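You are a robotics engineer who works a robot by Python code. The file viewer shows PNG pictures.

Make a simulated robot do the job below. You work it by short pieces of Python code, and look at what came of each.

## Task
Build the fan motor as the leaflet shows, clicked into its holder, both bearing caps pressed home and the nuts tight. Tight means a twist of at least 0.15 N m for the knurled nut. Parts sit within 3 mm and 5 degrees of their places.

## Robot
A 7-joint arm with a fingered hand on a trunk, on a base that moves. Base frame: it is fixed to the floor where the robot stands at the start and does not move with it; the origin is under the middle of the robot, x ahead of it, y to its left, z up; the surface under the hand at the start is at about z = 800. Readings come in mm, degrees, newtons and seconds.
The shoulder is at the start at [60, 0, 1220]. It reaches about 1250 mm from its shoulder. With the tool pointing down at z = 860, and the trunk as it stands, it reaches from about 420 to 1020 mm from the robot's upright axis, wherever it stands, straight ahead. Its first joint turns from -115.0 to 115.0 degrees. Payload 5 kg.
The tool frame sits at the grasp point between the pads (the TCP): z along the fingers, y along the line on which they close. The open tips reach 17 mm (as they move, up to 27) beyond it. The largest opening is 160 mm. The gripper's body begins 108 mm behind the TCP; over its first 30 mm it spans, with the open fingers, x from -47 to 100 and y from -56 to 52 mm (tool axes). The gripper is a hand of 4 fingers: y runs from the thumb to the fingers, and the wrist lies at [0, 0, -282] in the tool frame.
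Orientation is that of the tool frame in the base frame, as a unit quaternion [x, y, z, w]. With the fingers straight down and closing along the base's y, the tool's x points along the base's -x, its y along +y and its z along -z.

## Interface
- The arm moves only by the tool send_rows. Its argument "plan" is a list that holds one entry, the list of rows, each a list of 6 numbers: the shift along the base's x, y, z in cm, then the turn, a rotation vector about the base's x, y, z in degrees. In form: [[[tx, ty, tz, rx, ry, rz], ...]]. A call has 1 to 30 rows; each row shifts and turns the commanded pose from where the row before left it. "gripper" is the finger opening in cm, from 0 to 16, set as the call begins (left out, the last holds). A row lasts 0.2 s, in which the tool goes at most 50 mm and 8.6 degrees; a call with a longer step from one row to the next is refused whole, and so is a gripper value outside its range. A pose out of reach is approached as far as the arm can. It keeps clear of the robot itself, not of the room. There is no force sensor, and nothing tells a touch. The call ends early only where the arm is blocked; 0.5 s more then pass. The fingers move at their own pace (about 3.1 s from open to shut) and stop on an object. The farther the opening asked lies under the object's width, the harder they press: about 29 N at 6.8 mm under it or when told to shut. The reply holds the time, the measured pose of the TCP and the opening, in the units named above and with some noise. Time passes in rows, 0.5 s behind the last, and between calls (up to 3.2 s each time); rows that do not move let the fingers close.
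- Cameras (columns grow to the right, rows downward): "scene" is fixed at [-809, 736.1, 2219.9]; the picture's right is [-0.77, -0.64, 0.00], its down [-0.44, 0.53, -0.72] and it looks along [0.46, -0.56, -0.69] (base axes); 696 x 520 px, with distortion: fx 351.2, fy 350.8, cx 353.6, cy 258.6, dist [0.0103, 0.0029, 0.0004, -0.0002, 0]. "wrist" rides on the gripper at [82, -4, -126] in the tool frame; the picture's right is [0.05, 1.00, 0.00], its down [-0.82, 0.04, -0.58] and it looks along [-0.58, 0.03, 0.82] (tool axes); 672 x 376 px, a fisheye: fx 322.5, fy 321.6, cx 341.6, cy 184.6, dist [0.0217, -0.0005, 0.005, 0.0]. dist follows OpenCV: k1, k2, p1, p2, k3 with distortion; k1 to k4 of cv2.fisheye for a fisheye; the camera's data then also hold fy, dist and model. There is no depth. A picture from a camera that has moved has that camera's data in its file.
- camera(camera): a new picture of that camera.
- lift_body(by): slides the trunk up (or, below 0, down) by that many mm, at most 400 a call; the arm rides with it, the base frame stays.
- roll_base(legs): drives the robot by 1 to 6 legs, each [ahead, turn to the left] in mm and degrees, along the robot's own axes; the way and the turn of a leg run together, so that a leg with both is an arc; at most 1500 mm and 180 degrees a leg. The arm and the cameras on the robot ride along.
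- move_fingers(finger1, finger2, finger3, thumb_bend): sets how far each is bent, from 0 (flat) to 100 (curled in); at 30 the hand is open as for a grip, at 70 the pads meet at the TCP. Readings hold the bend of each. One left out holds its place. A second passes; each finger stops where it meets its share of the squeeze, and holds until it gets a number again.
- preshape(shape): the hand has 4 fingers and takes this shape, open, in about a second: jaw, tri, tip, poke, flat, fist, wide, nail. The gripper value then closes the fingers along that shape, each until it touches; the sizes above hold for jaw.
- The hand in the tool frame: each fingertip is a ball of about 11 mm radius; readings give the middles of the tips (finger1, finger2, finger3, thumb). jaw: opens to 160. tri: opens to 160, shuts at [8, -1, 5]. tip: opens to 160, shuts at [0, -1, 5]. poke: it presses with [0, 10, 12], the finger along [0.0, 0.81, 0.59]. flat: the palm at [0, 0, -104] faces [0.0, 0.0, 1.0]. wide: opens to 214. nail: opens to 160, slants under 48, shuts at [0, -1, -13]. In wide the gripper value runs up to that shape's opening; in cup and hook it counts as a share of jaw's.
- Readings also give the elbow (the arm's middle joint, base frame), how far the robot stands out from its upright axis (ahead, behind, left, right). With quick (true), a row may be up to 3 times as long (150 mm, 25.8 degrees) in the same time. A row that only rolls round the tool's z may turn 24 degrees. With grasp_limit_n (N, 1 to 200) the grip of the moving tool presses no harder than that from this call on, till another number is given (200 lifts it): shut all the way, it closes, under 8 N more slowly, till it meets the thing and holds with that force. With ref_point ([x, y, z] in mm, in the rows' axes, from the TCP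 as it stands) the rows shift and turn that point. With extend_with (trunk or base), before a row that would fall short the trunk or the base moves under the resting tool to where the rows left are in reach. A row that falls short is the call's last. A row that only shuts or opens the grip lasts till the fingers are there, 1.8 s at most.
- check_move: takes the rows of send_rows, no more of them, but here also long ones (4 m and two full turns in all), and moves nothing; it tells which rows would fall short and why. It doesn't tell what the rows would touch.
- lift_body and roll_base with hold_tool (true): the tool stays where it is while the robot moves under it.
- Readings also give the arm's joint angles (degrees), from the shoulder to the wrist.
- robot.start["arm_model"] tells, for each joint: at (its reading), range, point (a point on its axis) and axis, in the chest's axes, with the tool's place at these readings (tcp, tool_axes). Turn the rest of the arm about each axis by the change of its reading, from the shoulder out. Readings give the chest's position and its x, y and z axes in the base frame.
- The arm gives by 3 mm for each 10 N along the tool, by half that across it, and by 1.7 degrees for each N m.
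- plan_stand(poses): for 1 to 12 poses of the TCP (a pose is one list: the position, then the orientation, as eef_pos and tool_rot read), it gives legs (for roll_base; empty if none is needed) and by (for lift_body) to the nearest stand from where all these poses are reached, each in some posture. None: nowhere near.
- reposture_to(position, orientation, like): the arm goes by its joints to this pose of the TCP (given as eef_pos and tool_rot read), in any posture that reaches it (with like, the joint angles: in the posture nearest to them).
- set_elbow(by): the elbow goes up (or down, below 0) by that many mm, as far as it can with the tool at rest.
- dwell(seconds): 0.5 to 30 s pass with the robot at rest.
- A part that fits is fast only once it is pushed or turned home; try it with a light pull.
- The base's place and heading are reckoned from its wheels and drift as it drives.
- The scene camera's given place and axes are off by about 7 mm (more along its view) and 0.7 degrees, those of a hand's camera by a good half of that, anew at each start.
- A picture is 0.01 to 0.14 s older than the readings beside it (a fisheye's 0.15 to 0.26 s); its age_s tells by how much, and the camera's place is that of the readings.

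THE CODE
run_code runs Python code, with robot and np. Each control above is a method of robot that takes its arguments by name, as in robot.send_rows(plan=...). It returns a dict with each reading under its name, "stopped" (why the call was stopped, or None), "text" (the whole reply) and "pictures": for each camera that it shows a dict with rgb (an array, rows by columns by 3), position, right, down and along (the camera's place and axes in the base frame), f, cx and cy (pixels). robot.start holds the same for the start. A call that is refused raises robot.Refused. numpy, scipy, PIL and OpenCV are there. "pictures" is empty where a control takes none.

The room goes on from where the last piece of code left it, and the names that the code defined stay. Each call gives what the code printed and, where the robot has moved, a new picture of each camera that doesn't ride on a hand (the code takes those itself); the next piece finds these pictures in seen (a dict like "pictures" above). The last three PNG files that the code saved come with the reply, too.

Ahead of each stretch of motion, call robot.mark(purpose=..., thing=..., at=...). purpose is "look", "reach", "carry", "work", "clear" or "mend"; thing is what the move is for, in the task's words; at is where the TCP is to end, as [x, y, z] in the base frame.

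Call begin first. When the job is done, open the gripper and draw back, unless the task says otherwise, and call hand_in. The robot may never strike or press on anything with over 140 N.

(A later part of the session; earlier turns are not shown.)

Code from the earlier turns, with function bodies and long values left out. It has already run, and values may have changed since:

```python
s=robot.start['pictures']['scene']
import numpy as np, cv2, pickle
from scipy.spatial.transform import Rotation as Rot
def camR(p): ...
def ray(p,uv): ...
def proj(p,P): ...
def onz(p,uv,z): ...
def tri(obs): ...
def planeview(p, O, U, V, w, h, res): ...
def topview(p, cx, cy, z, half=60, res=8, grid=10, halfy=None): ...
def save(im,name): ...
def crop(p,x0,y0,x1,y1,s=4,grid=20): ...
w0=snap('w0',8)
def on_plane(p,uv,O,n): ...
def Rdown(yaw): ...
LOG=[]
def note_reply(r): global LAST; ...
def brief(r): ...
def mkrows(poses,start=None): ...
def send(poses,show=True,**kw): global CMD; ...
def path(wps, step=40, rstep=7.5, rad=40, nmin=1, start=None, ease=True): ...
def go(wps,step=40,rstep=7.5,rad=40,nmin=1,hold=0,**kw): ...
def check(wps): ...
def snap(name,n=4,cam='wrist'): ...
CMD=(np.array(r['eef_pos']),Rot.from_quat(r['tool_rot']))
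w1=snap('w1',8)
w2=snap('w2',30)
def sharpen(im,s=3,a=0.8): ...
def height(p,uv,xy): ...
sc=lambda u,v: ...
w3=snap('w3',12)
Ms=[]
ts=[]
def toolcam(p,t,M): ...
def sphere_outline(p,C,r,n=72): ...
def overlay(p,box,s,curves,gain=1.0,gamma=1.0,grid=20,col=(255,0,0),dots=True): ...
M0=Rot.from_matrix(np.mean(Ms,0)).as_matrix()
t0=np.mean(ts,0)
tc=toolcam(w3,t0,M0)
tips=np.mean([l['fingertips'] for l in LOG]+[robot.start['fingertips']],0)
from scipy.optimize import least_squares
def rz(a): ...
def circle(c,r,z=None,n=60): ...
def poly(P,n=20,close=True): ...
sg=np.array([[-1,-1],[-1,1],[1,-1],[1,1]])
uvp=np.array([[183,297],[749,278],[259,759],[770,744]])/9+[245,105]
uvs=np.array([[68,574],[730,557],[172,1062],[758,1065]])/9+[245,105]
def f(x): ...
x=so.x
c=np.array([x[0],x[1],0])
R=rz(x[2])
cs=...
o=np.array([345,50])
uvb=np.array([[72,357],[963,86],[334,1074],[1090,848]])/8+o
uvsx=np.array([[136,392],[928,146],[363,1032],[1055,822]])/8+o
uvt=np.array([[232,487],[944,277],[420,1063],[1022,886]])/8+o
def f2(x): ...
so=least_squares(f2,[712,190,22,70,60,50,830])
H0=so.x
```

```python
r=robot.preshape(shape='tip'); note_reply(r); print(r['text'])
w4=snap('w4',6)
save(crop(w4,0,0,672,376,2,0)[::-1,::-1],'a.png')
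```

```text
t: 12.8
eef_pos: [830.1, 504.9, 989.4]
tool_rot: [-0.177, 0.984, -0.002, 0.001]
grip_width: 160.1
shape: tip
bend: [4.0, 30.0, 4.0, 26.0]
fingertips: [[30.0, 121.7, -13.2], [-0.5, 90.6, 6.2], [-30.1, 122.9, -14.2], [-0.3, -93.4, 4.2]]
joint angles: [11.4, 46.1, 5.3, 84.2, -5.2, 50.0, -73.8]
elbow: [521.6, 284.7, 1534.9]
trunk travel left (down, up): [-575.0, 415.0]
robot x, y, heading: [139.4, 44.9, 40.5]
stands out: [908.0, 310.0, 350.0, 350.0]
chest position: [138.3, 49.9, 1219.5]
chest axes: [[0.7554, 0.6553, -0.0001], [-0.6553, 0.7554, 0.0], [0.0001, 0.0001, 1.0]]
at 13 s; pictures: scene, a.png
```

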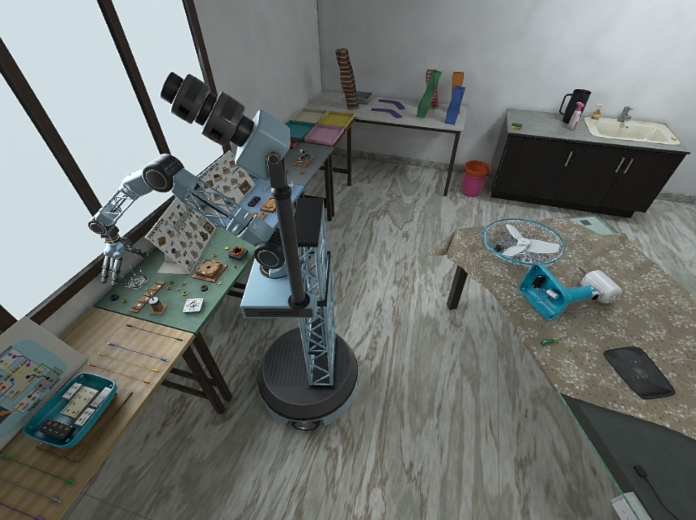

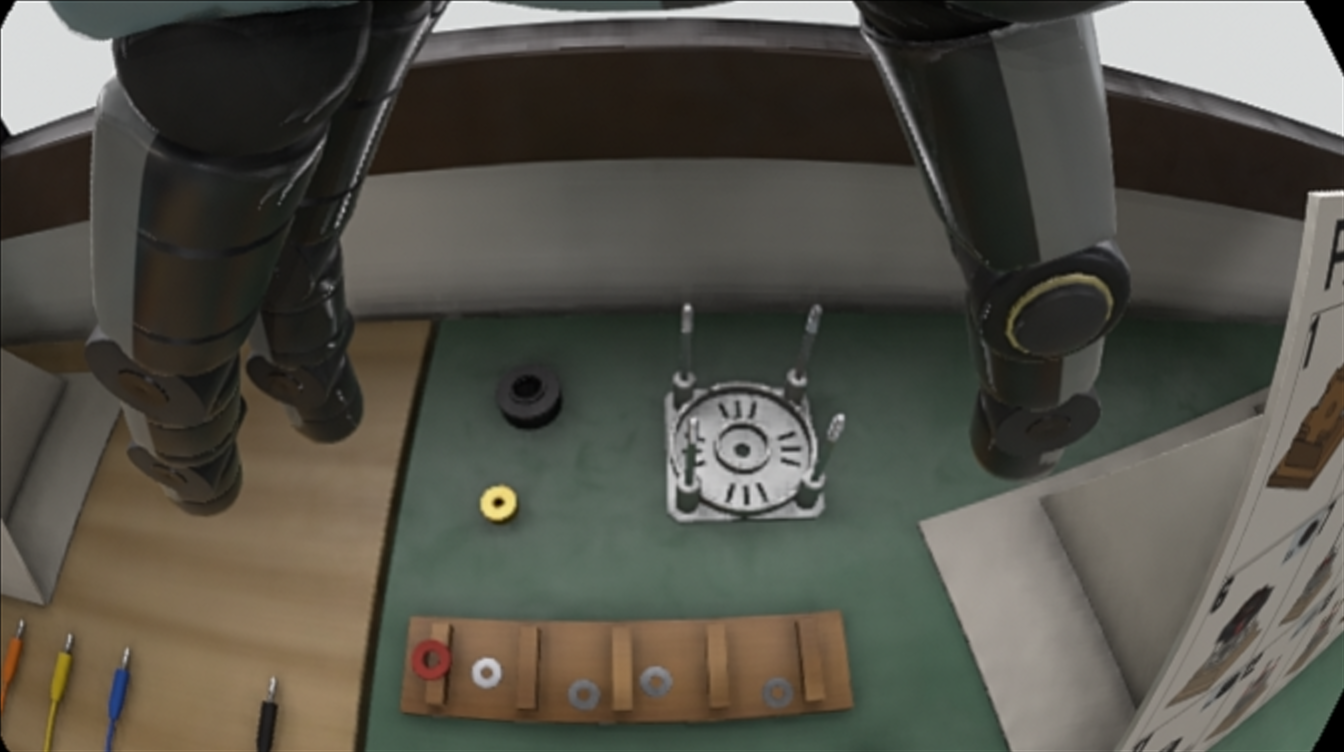

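```python
S0=np.array([935.9,500.7]); yS=24.4-45
wps=[([915,500,950],Rdown(yS+8)),([*S0,925],Rdown(yS)),([*S0,850],None)]
check(wps)
r=go(wps,rad=25,step=25,gripper=12.8,hold=1)
print(r['fingertips'],r['bend'])
w5=snap('w5',8)
save(crop(w5,0,0,672,376,2,40),'a.png')
s=snap('s5',8,'scene'); save(crop(s,70,190,170,310,8,20),'b.png')
```

```text
Traceback (most recent call last):
  File "code15", line 4, in <module>
    check(wps)
    ~~~~~^^^^^
TypeError: unsupported operand type(s) for *: 'NoneType' and 'scipy.spatial.transform._rotation.Rotation'
at 13 s; pictures: none, as the robot has not moved
```

```python
def check(wps):
    R=CMD[1]; o=[]
    for p,Q in wps:
        R=R if Q is None else Q; o.append((np.array(p,float),R))
    t=robot.check_move(plan=[mkrows(o)])['text']; print(t); return t
t=check(wps); assert 'every row is in reach' in t
r=go(wps,rad=25,step=25,gripper=12.8,hold=1)
print(r['fingertips'],r['bend'])
w5=snap('w5',8)
save(crop(w5,0,0,672,376,2,40),'a.png')
s=snap('s5',8,'scene'); save(crop(s,70,190,170,310,8,20),'b.png')
```

```text
every row is in reach
fingertips at the last pose, as now bent (base frame): [[951.0, 627.0, 862.0], [968.0, 586.0, 843.0], [1007.0, 606.0, 862.0], [904.0, 415.0, 846.0]]
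t 15.5 pos [933.8, 503.3, 849.9] err [-2.1  2.6 -0.1] rerr [ 0.5  -0.44  0.9 ] grip 127.1 stop None q [10.2, 65.1, -3.8, 64.4, 4.9, 50.0, -44.3]
[[30.1, 125.2, -15.1], [0.7, 73.7, 6.0], [-30.2, 126.8, -17.4], [0.5, -76.6, 4.2]] [1.0, 38.0, 0.0, 38.0]
at 15 s; pictures: scene, a.png, b.png
```

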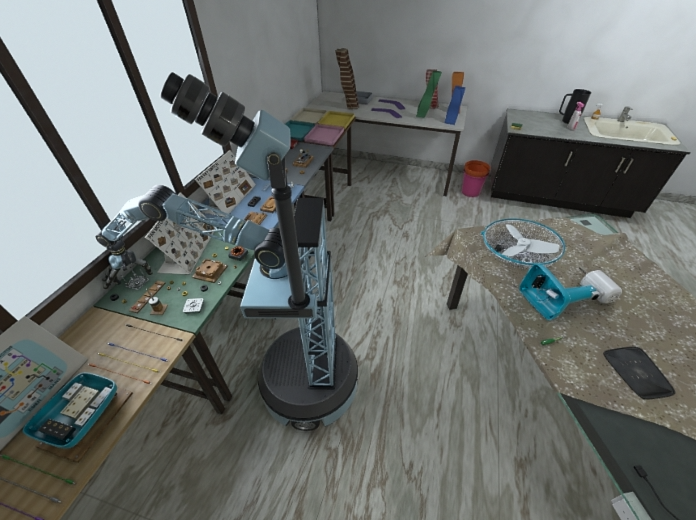

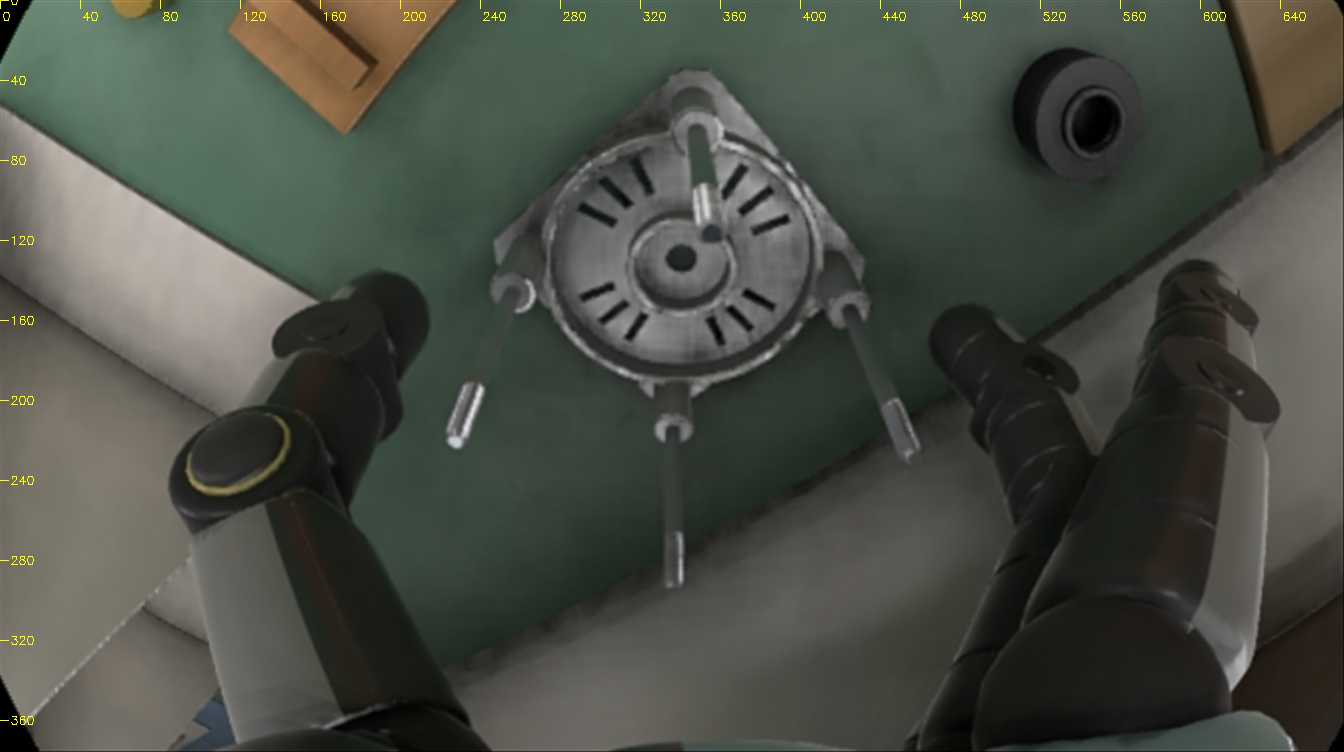

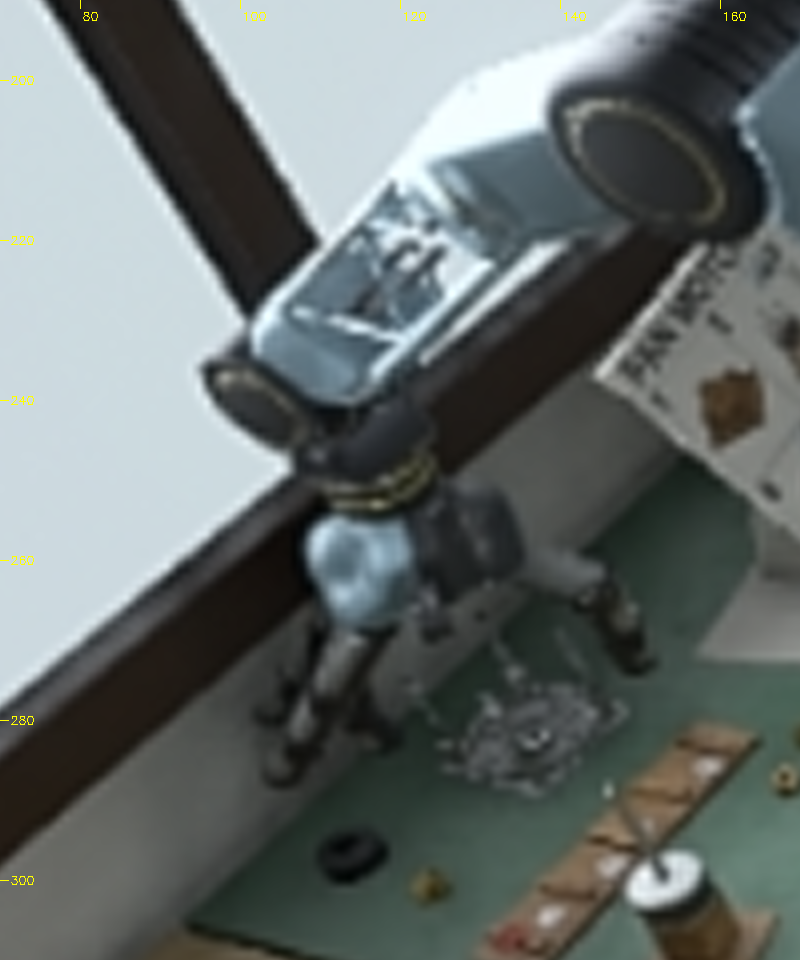

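```python
def tcp_of(p,t=None):
    Rt=Rot.from_matrix(camR(p)@M0.T); return p['position']-Rt.apply(TM if t is None else t),Rt
TM=np.array([81.5,-3.6,-126.0])
e,Rt=tcp_of(w5); print(e,(Rt*CMD[1].inv()).as_rotvec(degrees=True))
save(overlay(w5,(215,25,470,300),4.5,[],gamma=.7,grid=10),'a.png')
```

```text
[934.58594651 502.74101391 850.68470284] [ 0.60674    -0.54113508  0.81530673]
at 15 s; pictures: a.png
```

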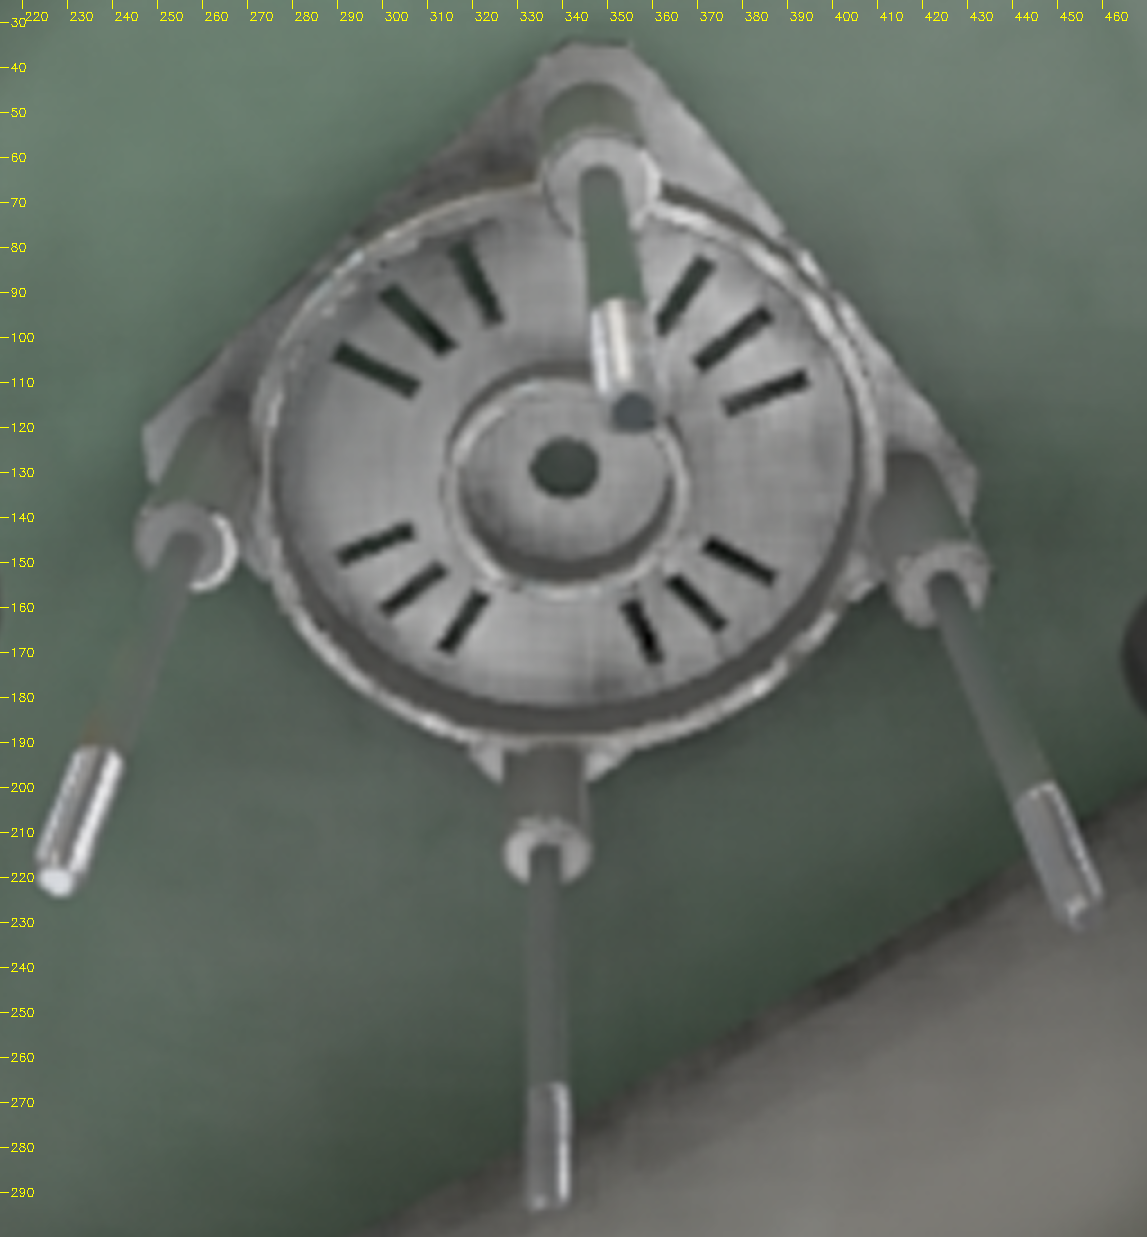

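```python
def adj(p,he,dp=None):
    # he: camera correction (3 shift in tool axes mm, 3 rotvec deg in tool axes); dp: per-picture pose noise
    q=dict(p); Rt=camR(p)@M0.T
    pos=p['position']+Rt@np.array(he[:3]); C=Rt@Rot.from_rotvec(he[3:6],degrees=True).as_matrix()@M0
    if dp is not None:
        pos=pos+dp[:3]; C=Rot.from_rotvec(dp[3:6],degrees=True).as_matrix()@C
    q['position']=pos; q['right'],q['down'],q['along']=C.T; return q
o5=np.array([215,25]); o3=np.array([245,105])
ob5=dict(post=np.array([[187,546],[601,186],[547,853],[937,584]])/4.5+o5,tip=np.array([[57,880],[632,411],[547,1200],[1076,915]])/4.5+o5,c=np.array([565,467])/4.5+o5,
  so=np.array([[388,291],[767,313],[387,609],[720,627]])/4.5+o5,si=np.array([[448,348],[701,364],[440,570],[674,581]])/4.5+o5)
ob3=dict(post=uvp,tip=uvs,c=np.array([301.4,152.4]),so=np.array([[489,185],[np.nan,np.nan],[246,434],[531,648]])/9+o3,si=np.array([[492,266],[np.nan,np.nan],[334,433],[526,582]])/9+o3)
sd=np.array([[-1,0],[0,1],[0,-1],[1,0]])
def shield_res(p,ob,c,R,m):
    a,hp,hs,ro,ri=m
    L=lambda xy,z:c+np.c_[xy,np.full(len(xy),z)]@R.T
    out=[proj(p,L(sg*a,hp))-ob['post'],proj(p,L(sg*a,hs))-ob['tip'],proj(p,L(np.zeros((1,2)),0))-ob['c'],proj(p,L(sd*ro,0))-ob['so'],proj(p,L(sd*ri,0))-ob['si']]
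    return np.nan_to_num(np.vstack(out).ravel())
def f(x):
    c=x[:3]; R=rz(x[3]); m=x[4:9]; he=x[9:15]
    return np.r_[shield_res(adj(w3,he,x[15:21]),ob3,c,R,m)/.35,shield_res(adj(w5,he,x[21:27]),ob5,c,R,m)/.35,he[:3]/3,he[3:]/.4,x[15:18]/.5,x[18:21]/.1,x[21:24]/.5,x[24:27]/.1]
so=least_squares(f,np.r_[935,500,803,24,32,25,82,33,22,np.zeros(18)]); x=so.x
print(x.round(2)); print(np.sqrt(np.diag(np.linalg.inv(so.jac.T@so.jac))).round(2)); print(so.fun.round(1))
```

```text
[ 9.3844e+02  5.0322e+02  8.0303e+02  2.4210e+01  3.2210e+01  2.4800e+01
  8.2750e+01  3.3600e+01  2.3000e+01  1.9000e-01 -4.0000e-02  0.0000e+00
 -3.6000e-01 -6.3000e-01 -3.0000e-02  0.0000e+00 -1.0000e-02 -0.0000e+00
 -2.0000e-02  1.1000e-01 -5.0000e-02 -0.0000e+00  1.0000e-02  0.0000e+00
 -5.0000e-02 -1.4000e-01  5.0000e-02]
[1.55 1.57 3.37 0.39 0.23 0.29 0.62 0.25 0.19 1.56 1.58 3.   0.09 0.14
 0.38 0.49 0.49 0.49 0.09 0.09 0.09 0.49 0.49 0.49 0.09 0.09 0.09]
[ 0.5  0.4  0.2  1.2 -0.1 -1.7  0.2  0.8  0.1  0.1 -0.3  1.2  0.5  1.1
 -0.4 -0.5  0.6 -0.1 -0.6 -0.4  0.   0.   0.5 -0.3  0.1 -0.2  0.7 -1.1
  0.   0.  -1.5 -0.7 -0.4 -0.7 -0.4 -0.3 -1.   0.3 -1.1 -1.2  2.3  0.3
  1.6 -3.3 -1.2  0.6  0.8  2.7  1.3 -0.4  0.2  1.   0.3  0.3 -0.7  0.8
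 -0.9  1.3  0.1  0.4 -1.   0.6 -0.1 -0.1 -0.2 -1.4 -0.1 -0.8  0.1 -0.
  0.  -0.9 -1.6 -0.1  0.  -0.  -0.  -0.2  1.1 -0.5 -0.   0.   0.  -0.5
 -1.4  0.5]
at 15 s; pictures: none, as the robot has not moved
```

```python
np.set_printoptions(suppress=True,linewidth=160)
from scipy.ndimage import map_coordinates, gaussian_filter1d
def edge_pts(p,c,r,angs,w=6,sign=1):
    # radial edge search round pixel c; returns points of strongest colour step
    out=[]
    for a in np.radians(angs):
        d=np.array([np.cos(a),np.sin(a)]); s=np.arange(r-w,r+w,.1); q=c+s[:,None]*d
        v=np.stack([map_coordinates(p['rgb'][...,k],[q[:,1],q[:,0]],order=3,prefilter=False) for k in range(3)],1)
        g=np.gradient(gaussian_filter1d(v.sum(1),5))*sign
        out.append(q[np.argmax(g)])
    return np.array(out)
TIPOBS=[]
def tipobs(p,k,angs,r):
    c3=np.array(p['reply']['fingertips'][k],float); tc=toolcam(p,TM,M0); c=proj(tc,c3)[0]
    rp=r/np.linalg.norm(c3-TM)*p['f']
    e=edge_pts(p,c,rp,angs,5); TIPOBS.append((p,k,c3,e)); return e
e1=[tipobs(w5,3,np.arange(-100,20,8),13),tipobs(w5,1,np.arange(-200,-80,8),10.5)]
e2=[tipobs(w4,3,np.arange(-100,10,8),13),tipobs(w4,1,np.arange(-200,-80,8),10.5),tipobs(w4,0,np.arange(-190,-80,8),10.5)]
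e3=[tipobs(w3,0,np.arange(-200,-70,8),10.5),tipobs(w3,2,np.arange(-190,-110,8),10.5)]
save(np.hstack([overlay(w5,(150,120,230,200),6,e1,gamma=.6),overlay(w5,(450,130,530,210),6,e1,gamma=.6)]),'a.png')
def tip_res(he,rf,rt):
    out=[]
    for p,k,c3,e in TIPOBS:
        tc=toolcam(p,TM+he[:3],Rot.from_rotvec(he[3:6],degrees=True).as_matrix()@M0)
        c=c3.copy(); c[0]=[30,0,-30,0][k]
        d=ray(tc,e); v=c-tc['position']; dist=np.linalg.norm(np.cross(d,v),axis=1)
        out.append(dist-(rt if k==3 else rf))
    return out
def f(x):
    c=x[:3]; R=rz(x[3]); m=x[4:9]; he=x[9:15]
    return np.r_[shield_res(adj(w3,he,x[15:21]),ob3,c,R,m)/.35,shield_res(adj(w5,he,x[21:27]),ob5,c,R,m)/.35,he[:3]/3,he[3:]/.4,x[15:18]/.5,x[18:21]/.1,x[21:24]/.5,x[24:27]/.1,np.concatenate(tip_res(he,x[27],x[28]))/1.5]
so=least_squares(f,np.r_[935,500,803,24,32,25,82,33,22,np.zeros(18),10,13]); x=so.x
print(x.round(2)); print(np.sqrt(np.diag(np.linalg.inv(so.jac.T@so.jac))).round(2))
for t in tip_res(x[9:15],x[27],x[28]): print(t.round(1))
```

```text
[937.27 502.41 802.82  24.43  32.15  24.76  82.62  33.55  22.96   1.08  -1.47   0.55  -0.35  -0.62  -0.24  -0.18   0.11  -0.09  -0.01   0.14  -0.03   0.18
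  -0.11   0.09  -0.05  -0.15   0.05  10.05  13.27]
[0.88 0.67 1.79 0.26 0.2  0.29 0.59 0.23 0.17 0.48 0.91 1.1  0.09 0.13 0.24 0.46 0.45 0.48 0.08 0.08 0.09 0.46 0.45 0.48 0.08 0.08 0.09 0.64 0.78]
[-0.4  0.2 -0.2 -0.4 -0.3 -0.2 -0.  -0.1 -0.1 -0.1 -0.1 -0.2 -0.2 -0.2 -0.4]
[-0.5 -0.4 -0.2 -0.1 -0.1  0.  -0.   0.   0.1  0.1  0.2  0.3  0.2  0.4  0.5]
[ 0.2 -0.9 -0.6 -0.3 -0.   0.3  0.4  0.4  0.5  0.5  0.5  0.5  0.6  0.3]
[0.9 0.7 0.7 0.7 0.8 0.9 0.9 0.9 0.9 0.8 0.6 0.6 0.6 0.5 0.3]
[ 2.4 -2.8  1.8 -2.2 -2.8  1.9 -0.3  0.5 -0.6 -0.3 -1.5 -2.6 -2.8 -0.2]
[-0.4 -0.4 -0.5 -0.4 -0.3 -0.2 -0.1 -0.1 -0.1  0.1  0.2  0.2  0.3  0.4  0.3  0.4  0.6]
[-0.5 -0.8 -0.4 -0.1  0.1  0.3 -1.2  0.3  0.2  0.3]
at 15 s; pictures: a.png
```

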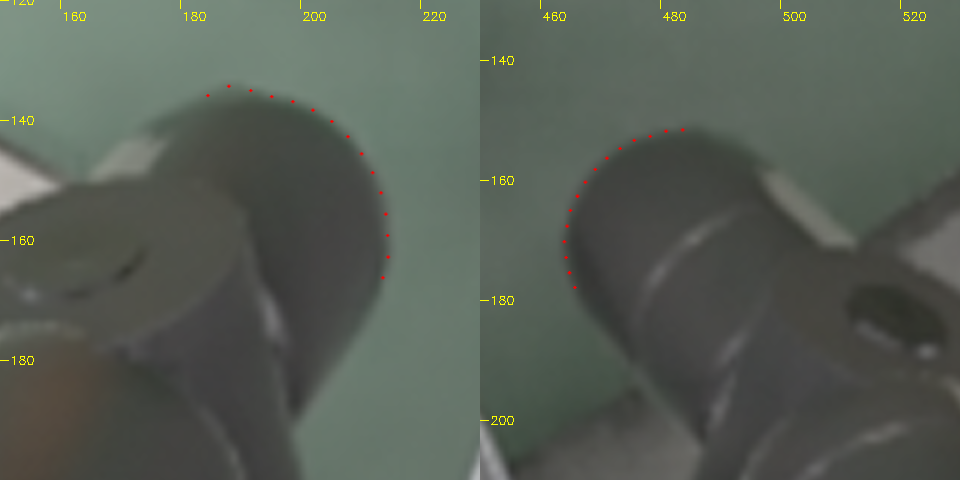

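```python
HE=x[9:15].copy(); SM=x[4:9].copy()
def A(p): return adj(p,HE)
def tool_err(p):
    e,Rt=tcp_of(p); return e-p['cmd'][0],(Rt*p['cmd'][1].inv()).as_rotvec(degrees=True)
S=x[:3]-x[21:24]; yS=x[3]-45
de,dr=tool_err(w5); print(de,dr)
Rg=Rdown(yS); Pg=np.array([S[0],S[1],829])-Rg.apply([0,-0.3,0])
r=go([(Pg-de*[.7,.7,.5],Rot.from_rotvec(-dr*.7,degrees=True)*Rg)],step=12,gripper=11.4,hold=1)
print(r['fingertips'])
w6=snap('w6',8); print(tool_err(w6)); e,Rt=tcp_of(w6); print(e-Pg,(Rt*Rg.inv()).as_rotvec(degrees=True))
def shield_curves(p,c,R):
    cs=[]
    for s_ in sg:
        q=c+R@np.r_[s_*SM[0],0]
        cs+= [proj(p,circle(q,6,c[2]+SM[1],20)),proj(p,circle(q,2,c[2]+SM[2],10))]
    cs+=[proj(p,circle(c,4.5,None,20)),proj(p,circle(c,15,c[2]+6,40))]
    return cs
def tipcurves(p):
    tc=toolcam(p,TM+HE[:3],Rot.from_rotvec(HE[3:6],degrees=True).as_matrix()@M0); ft=p['reply']['fingertips']
    return [sphere_outline(tc,[0,*ft[1][1:]],10.5,30),sphere_outline(tc,[0,*ft[3][1:]],13,30)]
save(overlay(A(w6),(120,20,560,376),3,shield_curves(A(w6),S,rz(yS+45))+tipcurves(w6),gamma=.7),'a.png')
```

```text
[-1.31405349  2.04101391  0.68470284] [ 0.60674    -0.54113508  0.81530673]
t 16.8 pos [936.4, 502.0, 827.4] err [-1.7  0.6 -1.3] rerr [0.04 0.04 0.3 ] grip 111.4 stop None q [10.1, 67.9, -4.2, 61.5, 4.8, 51.3, -43.0]
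[[30.1, 125.2, -15.1], [0.2, 66.5, 5.8], [-30.1, 120.5, -10.8], [-0.2, -70.2, 3.7]]
(array([ 0.05785104,  1.03424525, -1.57194252]), array([ 0.01891132, -0.0075572 ,  0.3946779 ]))
[ 0.97768849 -0.39446449 -1.91429394] [-0.40706988  0.36986513 -0.1760055 ]
at 17 s; pictures: scene, a.png
```

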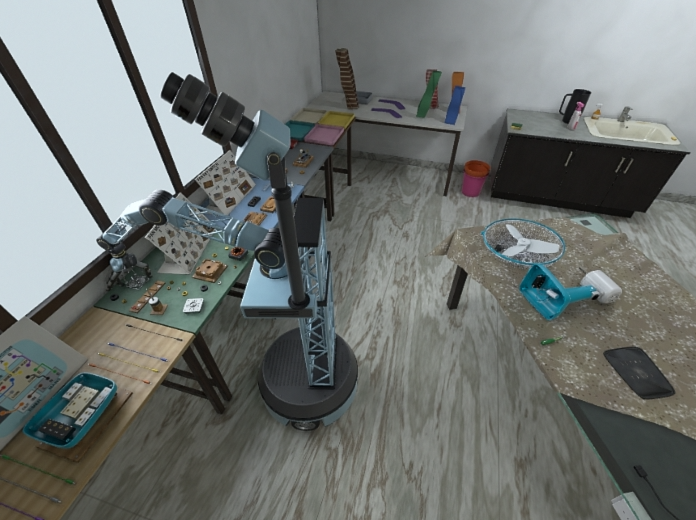

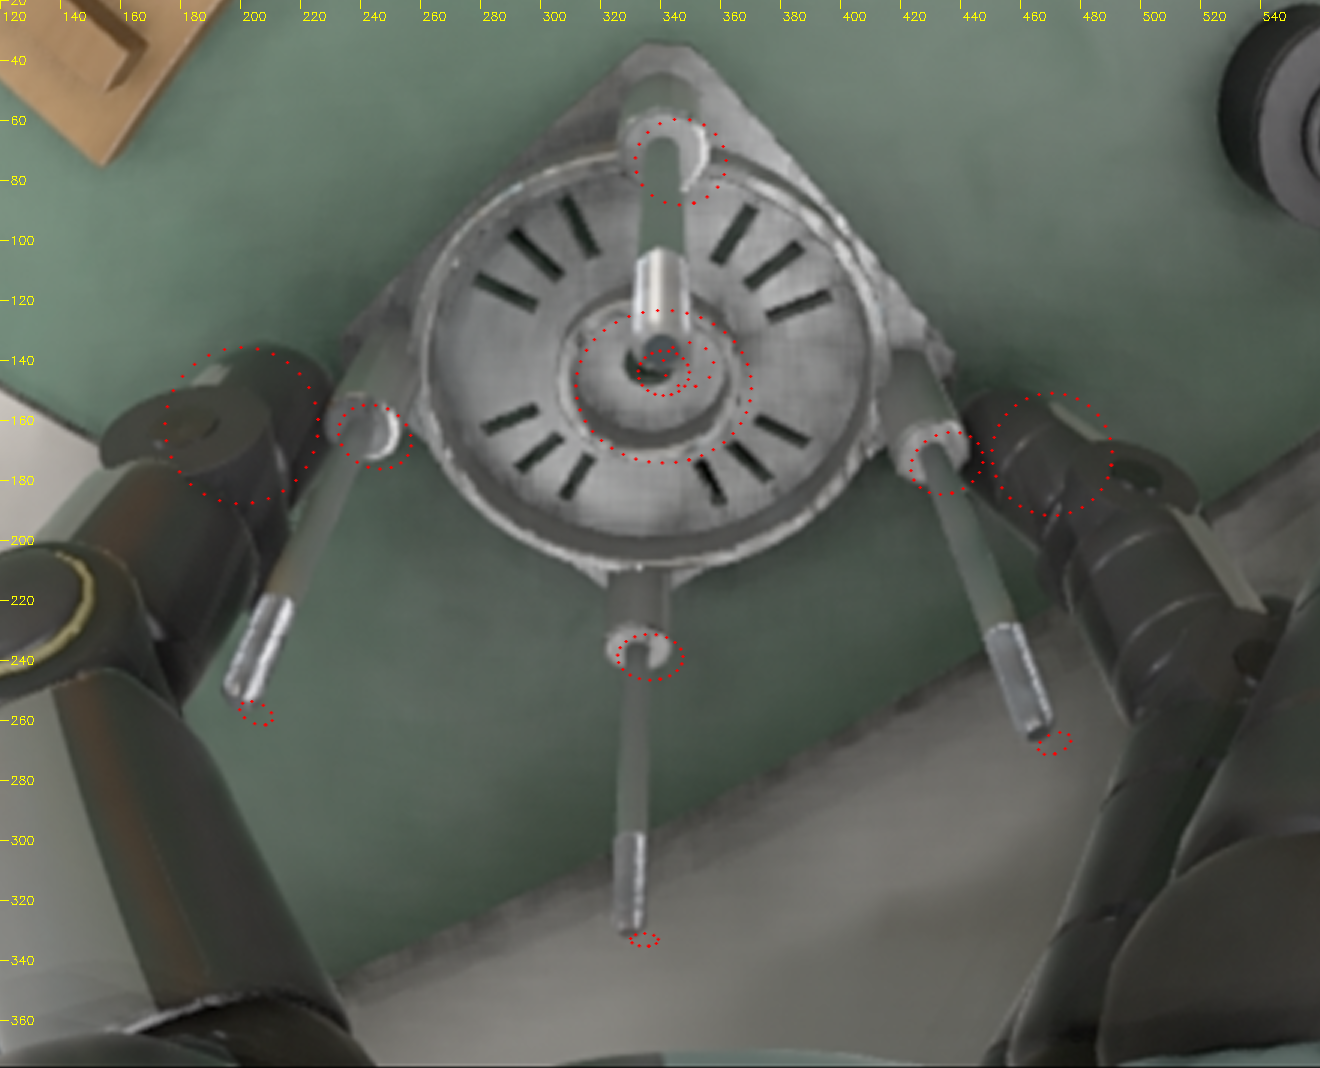

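```python
w7=snap('w7',8); print(tool_err(w7),w6['position'],w7['position'],w7['age_s'])
save(overlay(A(w7),(120,20,560,376),3,shield_curves(A(w7),S,rz(yS+45))+tipcurves(w7),gamma=.7),'a.png')
```

```text
(array([ 0.05785104,  1.03424525, -1.57194252]), array([ 0.01891132, -0.0075572 ,  0.3946779 ])) [861.5 528.8 953.4] [861.5 528.8 953.4] 0.25
at 17 s; pictures: a.png
```

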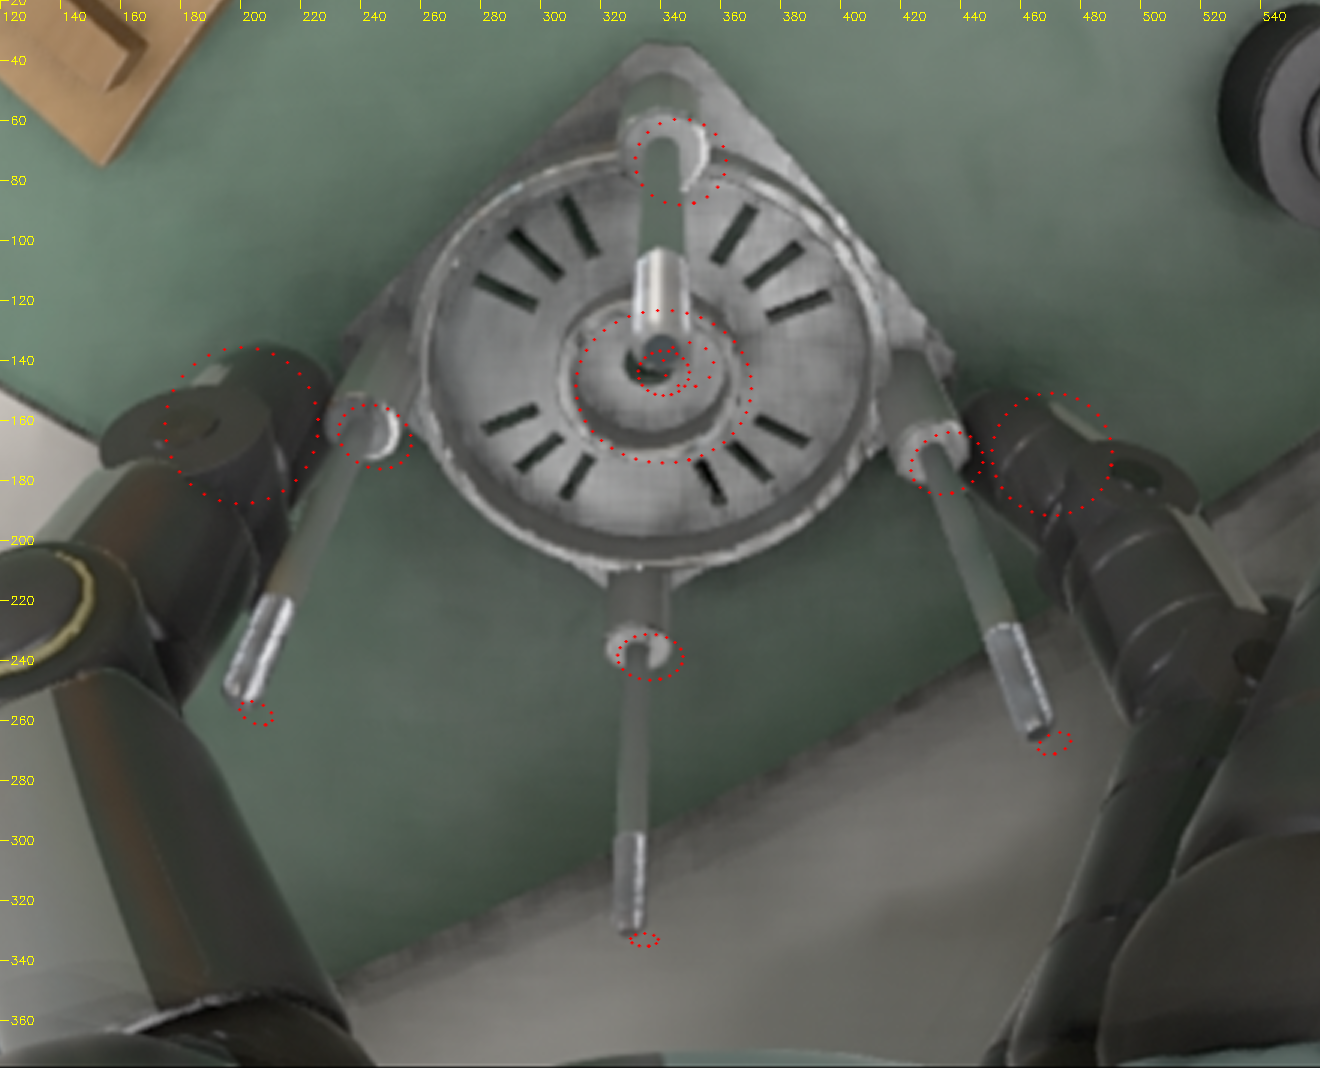

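```python
save(np.hstack([topview(A(p),868,432,804,25,10,5) for p in (w3,w5,w7)]),'a.png')
save(np.hstack([topview(A(p),937,502,803,45,5,10) for p in (w3,w5,w7)]),'b.png')
print(LAST['text'])
```

```text
t: 16.8
eef_pos: [936.4, 502.0, 827.4]
tool_rot: [0.181, 0.984, -0.004, -0.003]
grip_width: 111.4
shape: tip
bend: [2.0, 42.0, 4.0, 43.0]
fingertips: [[30.1, 125.2, -15.1], [0.2, 66.5, 5.8], [-30.1, 120.5, -10.8], [-0.2, -70.2, 3.7]]
joint angles: [10.1, 67.9, -4.2, 61.5, 4.8, 51.3, -43.0]
elbow: [597.3, 332.0, 1369.1]
joints allow a turn about the tool's z of: [240.0, -150.0]
trunk travel left (down, up): [-575.0, 415.0]
robot x, y, heading: [139.4, 44.9, 40.5]
stands out: [1039.0, 310.0, 350.0, 350.0]
chest position: [138.7, 49.2, 1219.0]
chest axes: [[0.7554, 0.6553, -0.0001], [-0.6553, 0.7554, -0.0001], [0.0, 0.0002, 1.0]]
at 17 s; pictures: a.png, b.png
```

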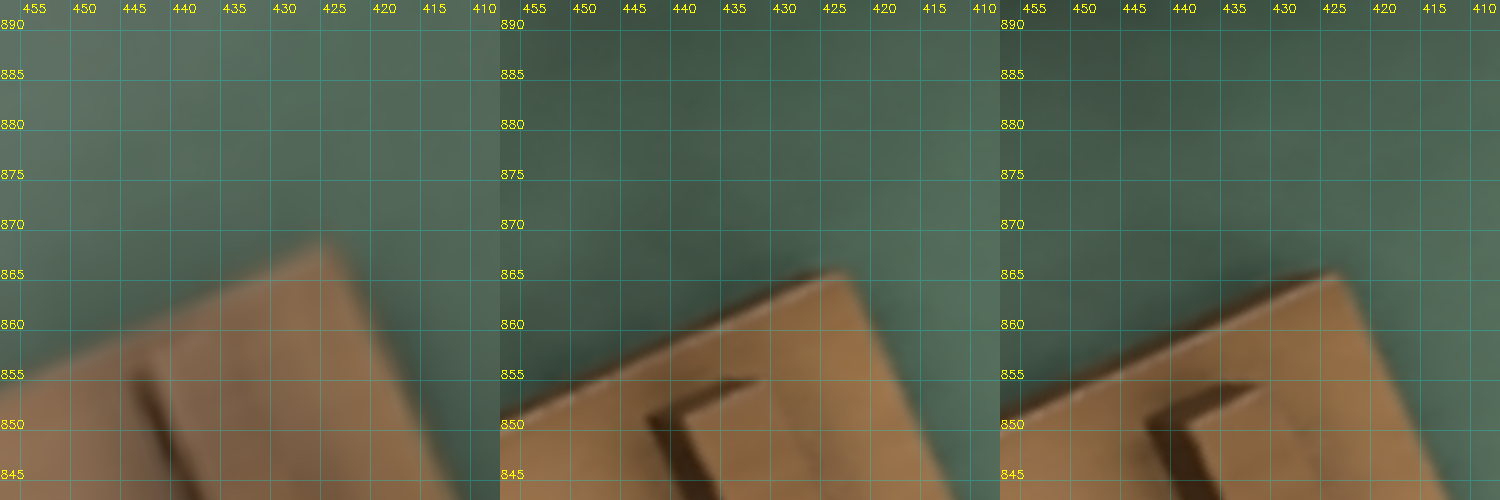

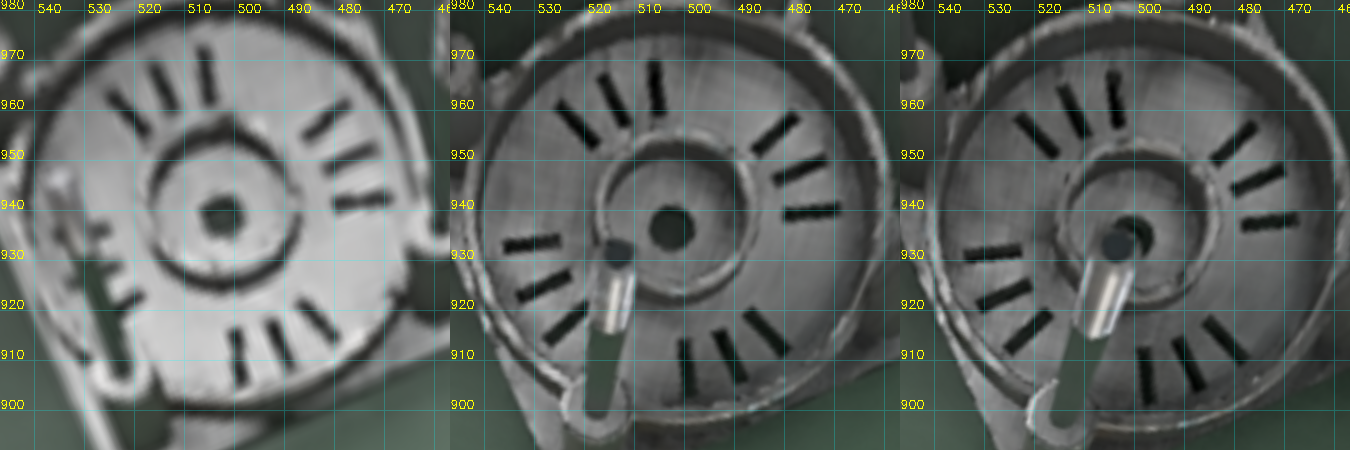

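```python
o7=np.array([120,20]); nn=[np.nan,np.nan]
ob7=dict(post=np.array([[363,426],[664,154],[639,649],[932,453]])/3+o7,tip=np.array([[242,692],[661,354],[629,929],[1038,733]])/3+o7,c=np.array(nn),
  so=np.array([[514,232],[799,245],[519,469],[769,478]])/3+o7,si=np.array([[559,277],[749,287],[560,437],[732,444]])/3+o7)
def fit_shield(p,ob,x0,tilt=False):
    def f(x):
        R=Rot.from_rotvec([x[4],x[5],0],degrees=True).as_matrix()@rz(x[3])
        return np.r_[shield_res(p,ob,x[:3],R,SM),x[4:6]/(10 if tilt else .01)]
    so=least_squares(f,np.r_[x0,0,0]); print(so.x.round(2),np.abs(so.fun).max().round(1),so.fun.std().round(2)); return so.x
x5=fit_shield(A(w5),ob5,[937,502,803,24]); x7=fit_shield(A(w7),ob7,[937,502,803,24])
e,Rt=tcp_of(w7); print('in tool',Rt.inv().apply(x7[:3]+[0,0,22]-e))
```

```text
[936.7  502.55 802.49  24.36   0.     0.  ] 1.4 0.43
[935.7  500.65 801.19  24.31   0.     0.  ] 2.2 0.66
in tool [ 1.68409379 -2.47908618  3.91954852]
at 17 s; pictures: none, as the robot has not moved
```

```python
r=send([(CMD[0]+CMD[1].apply([1.7,-2.0,0]),CMD[1])]); print(r['fingertips'])
w8=snap('w8',4)
r=send([CMD],gripper=0); print(r['fingertips'],r['bend'])
w9=snap('w9',8)
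save(overlay(A(w8),(120,20,560,376),3,tipcurves(w8),gamma=.7),'a.png')
save(overlay(A(w9),(120,20,560,376),3,tipcurves(w9),gamma=.7),'b.png')
```

```text
t 17.5 pos [936.6, 499.1, 829.2] err [ 0.8 -1.   0.5] rerr [-0.1  -0.05  0.05] grip 112.9 stop None q [10.1, 67.6, -4.3, 62.1, 4.9, 51.1, -42.8]
[[30.1, 125.2, -15.1], [-0.5, 68.0, 6.0], [-30.1, 122.9, -13.2], [-0.2, -70.2, 3.7]]
t 19.0 pos [936.6, 499.2, 829.2] err [ 0.8 -0.9  0.5] rerr [-0.1  -0.05 -0.06] grip 93.1 stop None q [10.0, 67.6, -4.3, 62.0, 4.9, 51.2, -42.7]
[[30.1, 113.3, -5.7], [0.3, 56.4, 5.7], [-30.4, 110.3, -3.1], [0.6, -63.3, 3.6]] [12.0, 47.0, 14.0, 46.0]
at 19 s; pictures: scene, a.png, b.png
```

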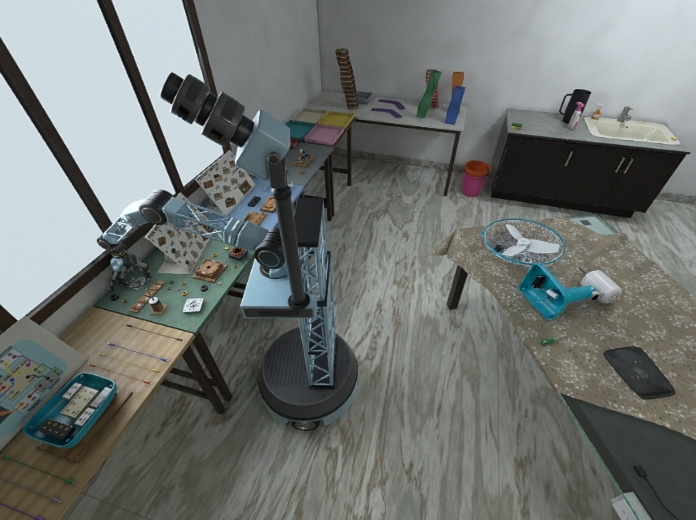

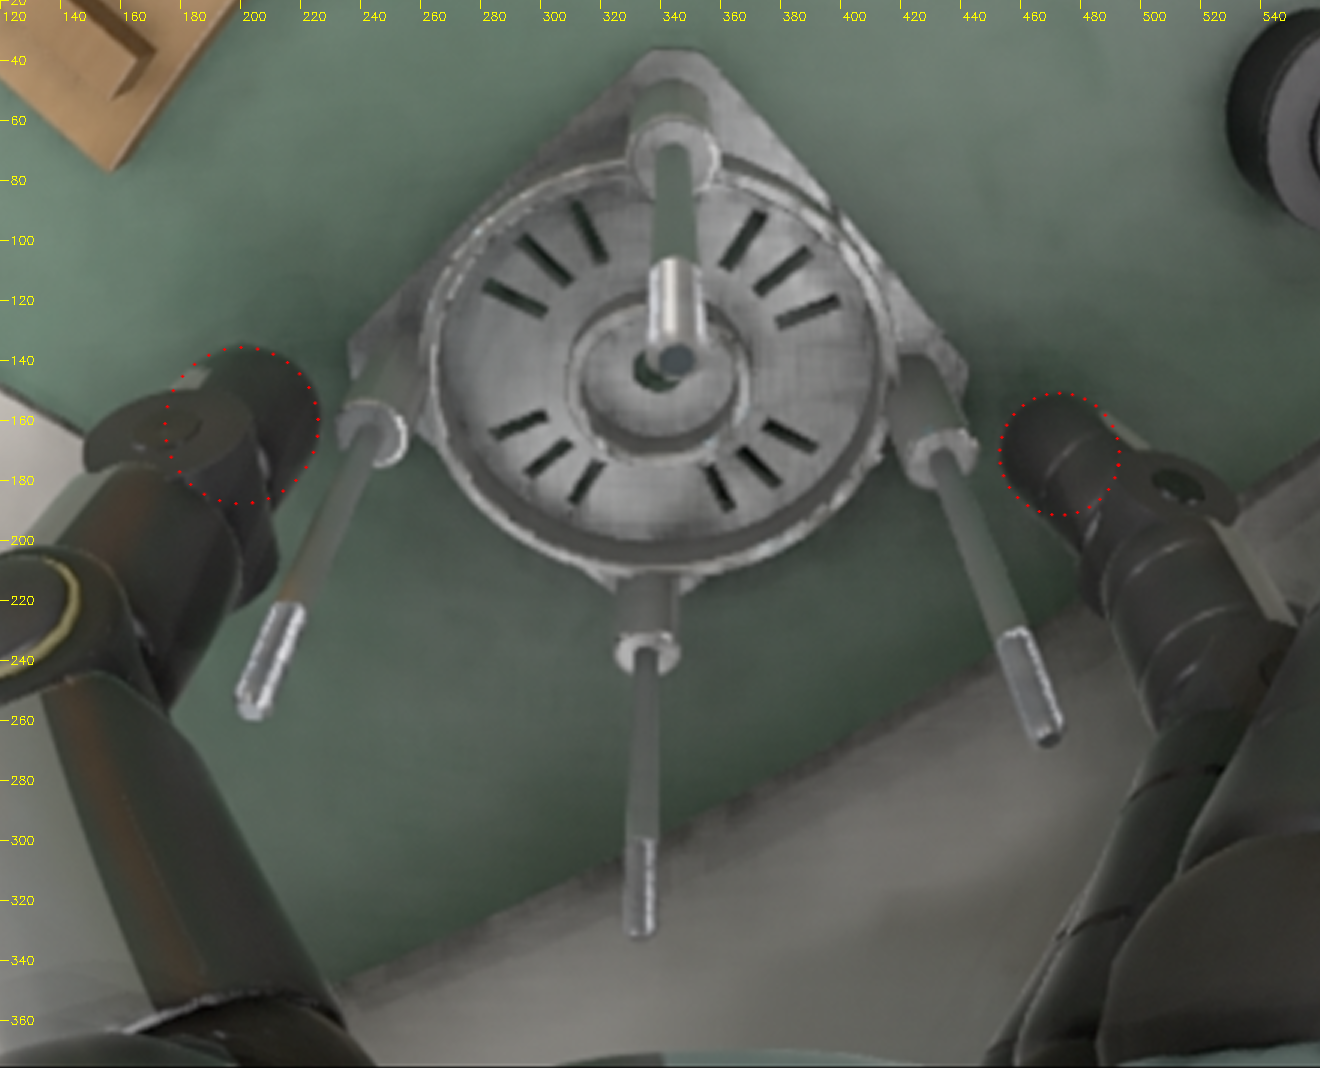

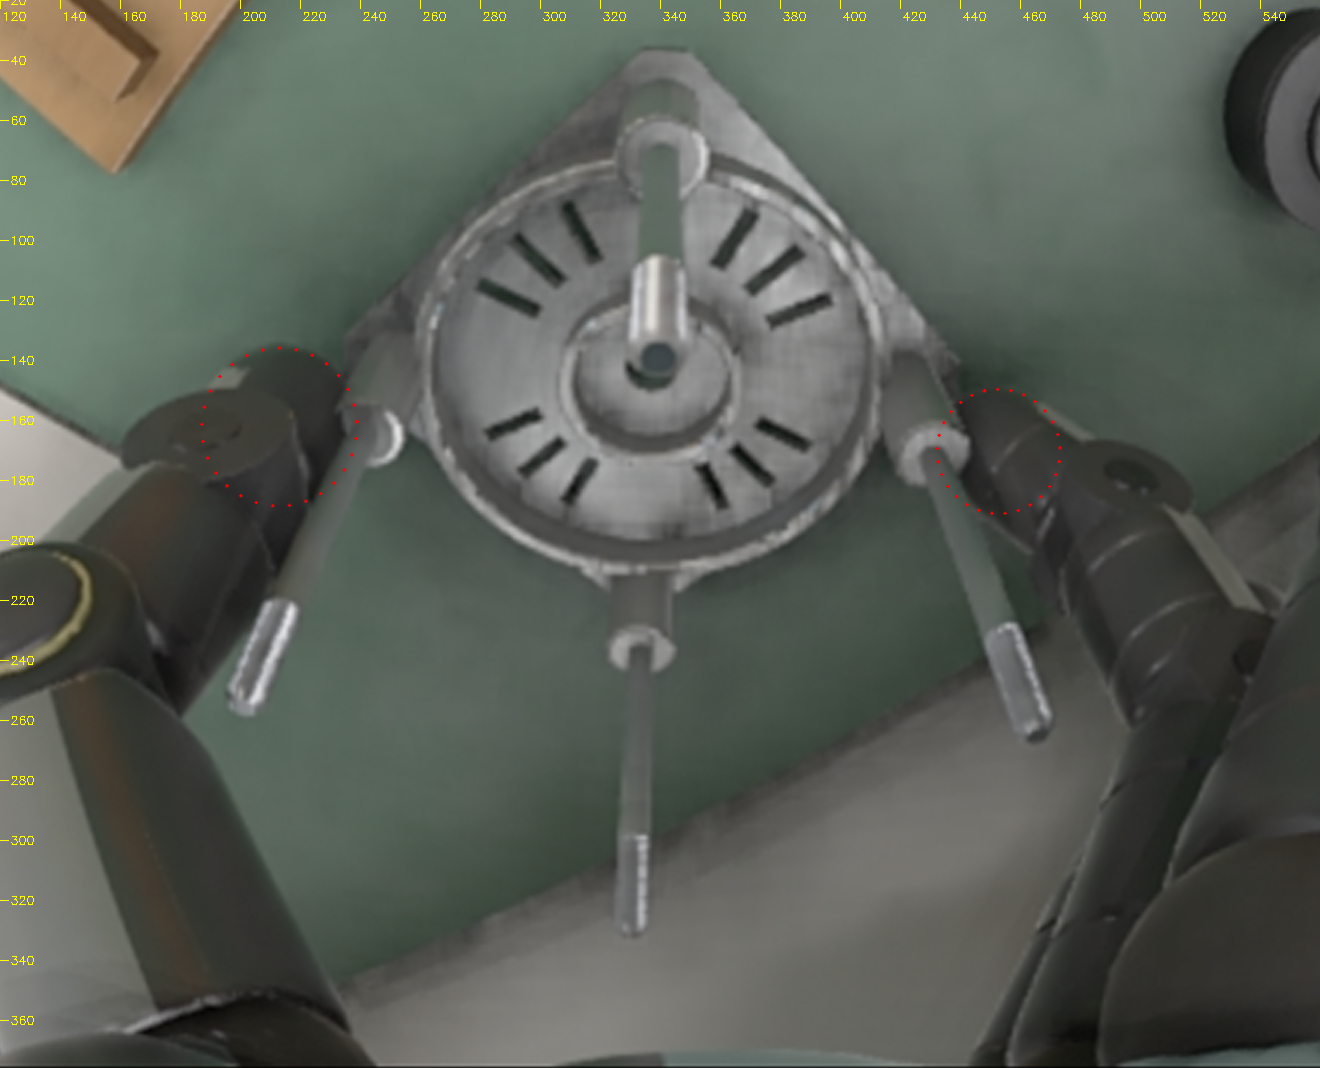

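```python
a1=A(w1)
def f2(x):
    c=np.array([x[0],x[1],0]); R=rz(x[2])
    B=c+np.c_[sg*x[3],np.full(4,806)]@R.T; S_=c+np.c_[sg*x[4],np.full(4,807)]@R.T; T=c+np.c_[sg*x[5],np.full(4,x[6])]@R.T
    return np.r_[(proj(a1,B)-uvb).ravel(),(proj(a1,S_)-uvsx).ravel(),(proj(a1,T)-uvt)[:2].ravel(),proj(a1,c+[0,0,x[6]])[0]-(np.array([675,695])/8+[345,50])]
H0=least_squares(f2,[712,190,22,70,60,50,830]).x; print(H0)
robot.mark(purpose='carry',thing='rear end shield with studs',at=[float(H0[0]),float(H0[1]),862])
p0=CMD[0]
r=go([(p0+[0,0,25],None)],step=12)
w10=snap('w10',4)
save(overlay(A(w10),(120,20,560,376),2.5,[],gamma=.7),'a.png')
print(r['fingertips'])
```

```text
[716.3456663  193.86679813  24.68354564  70.18394068  62.72742075  53.34065135 833.57073067]
t 20.1 pos [937.0, 500.6, 853.2] err [ 1.2  0.5 -0.5] rerr [ 0.01 -0.07  0.05] grip 103.6 stop None q [10.0, 65.6, -4.3, 62.7, 4.7, 52.4, -42.7]
[[30.8, 96.3, 4.5], [0.3, 56.4, 5.7], [-30.1, 95.2, 4.7], [0.6, -63.3, 3.6]]
at 20 s; pictures: scene, a.png
```

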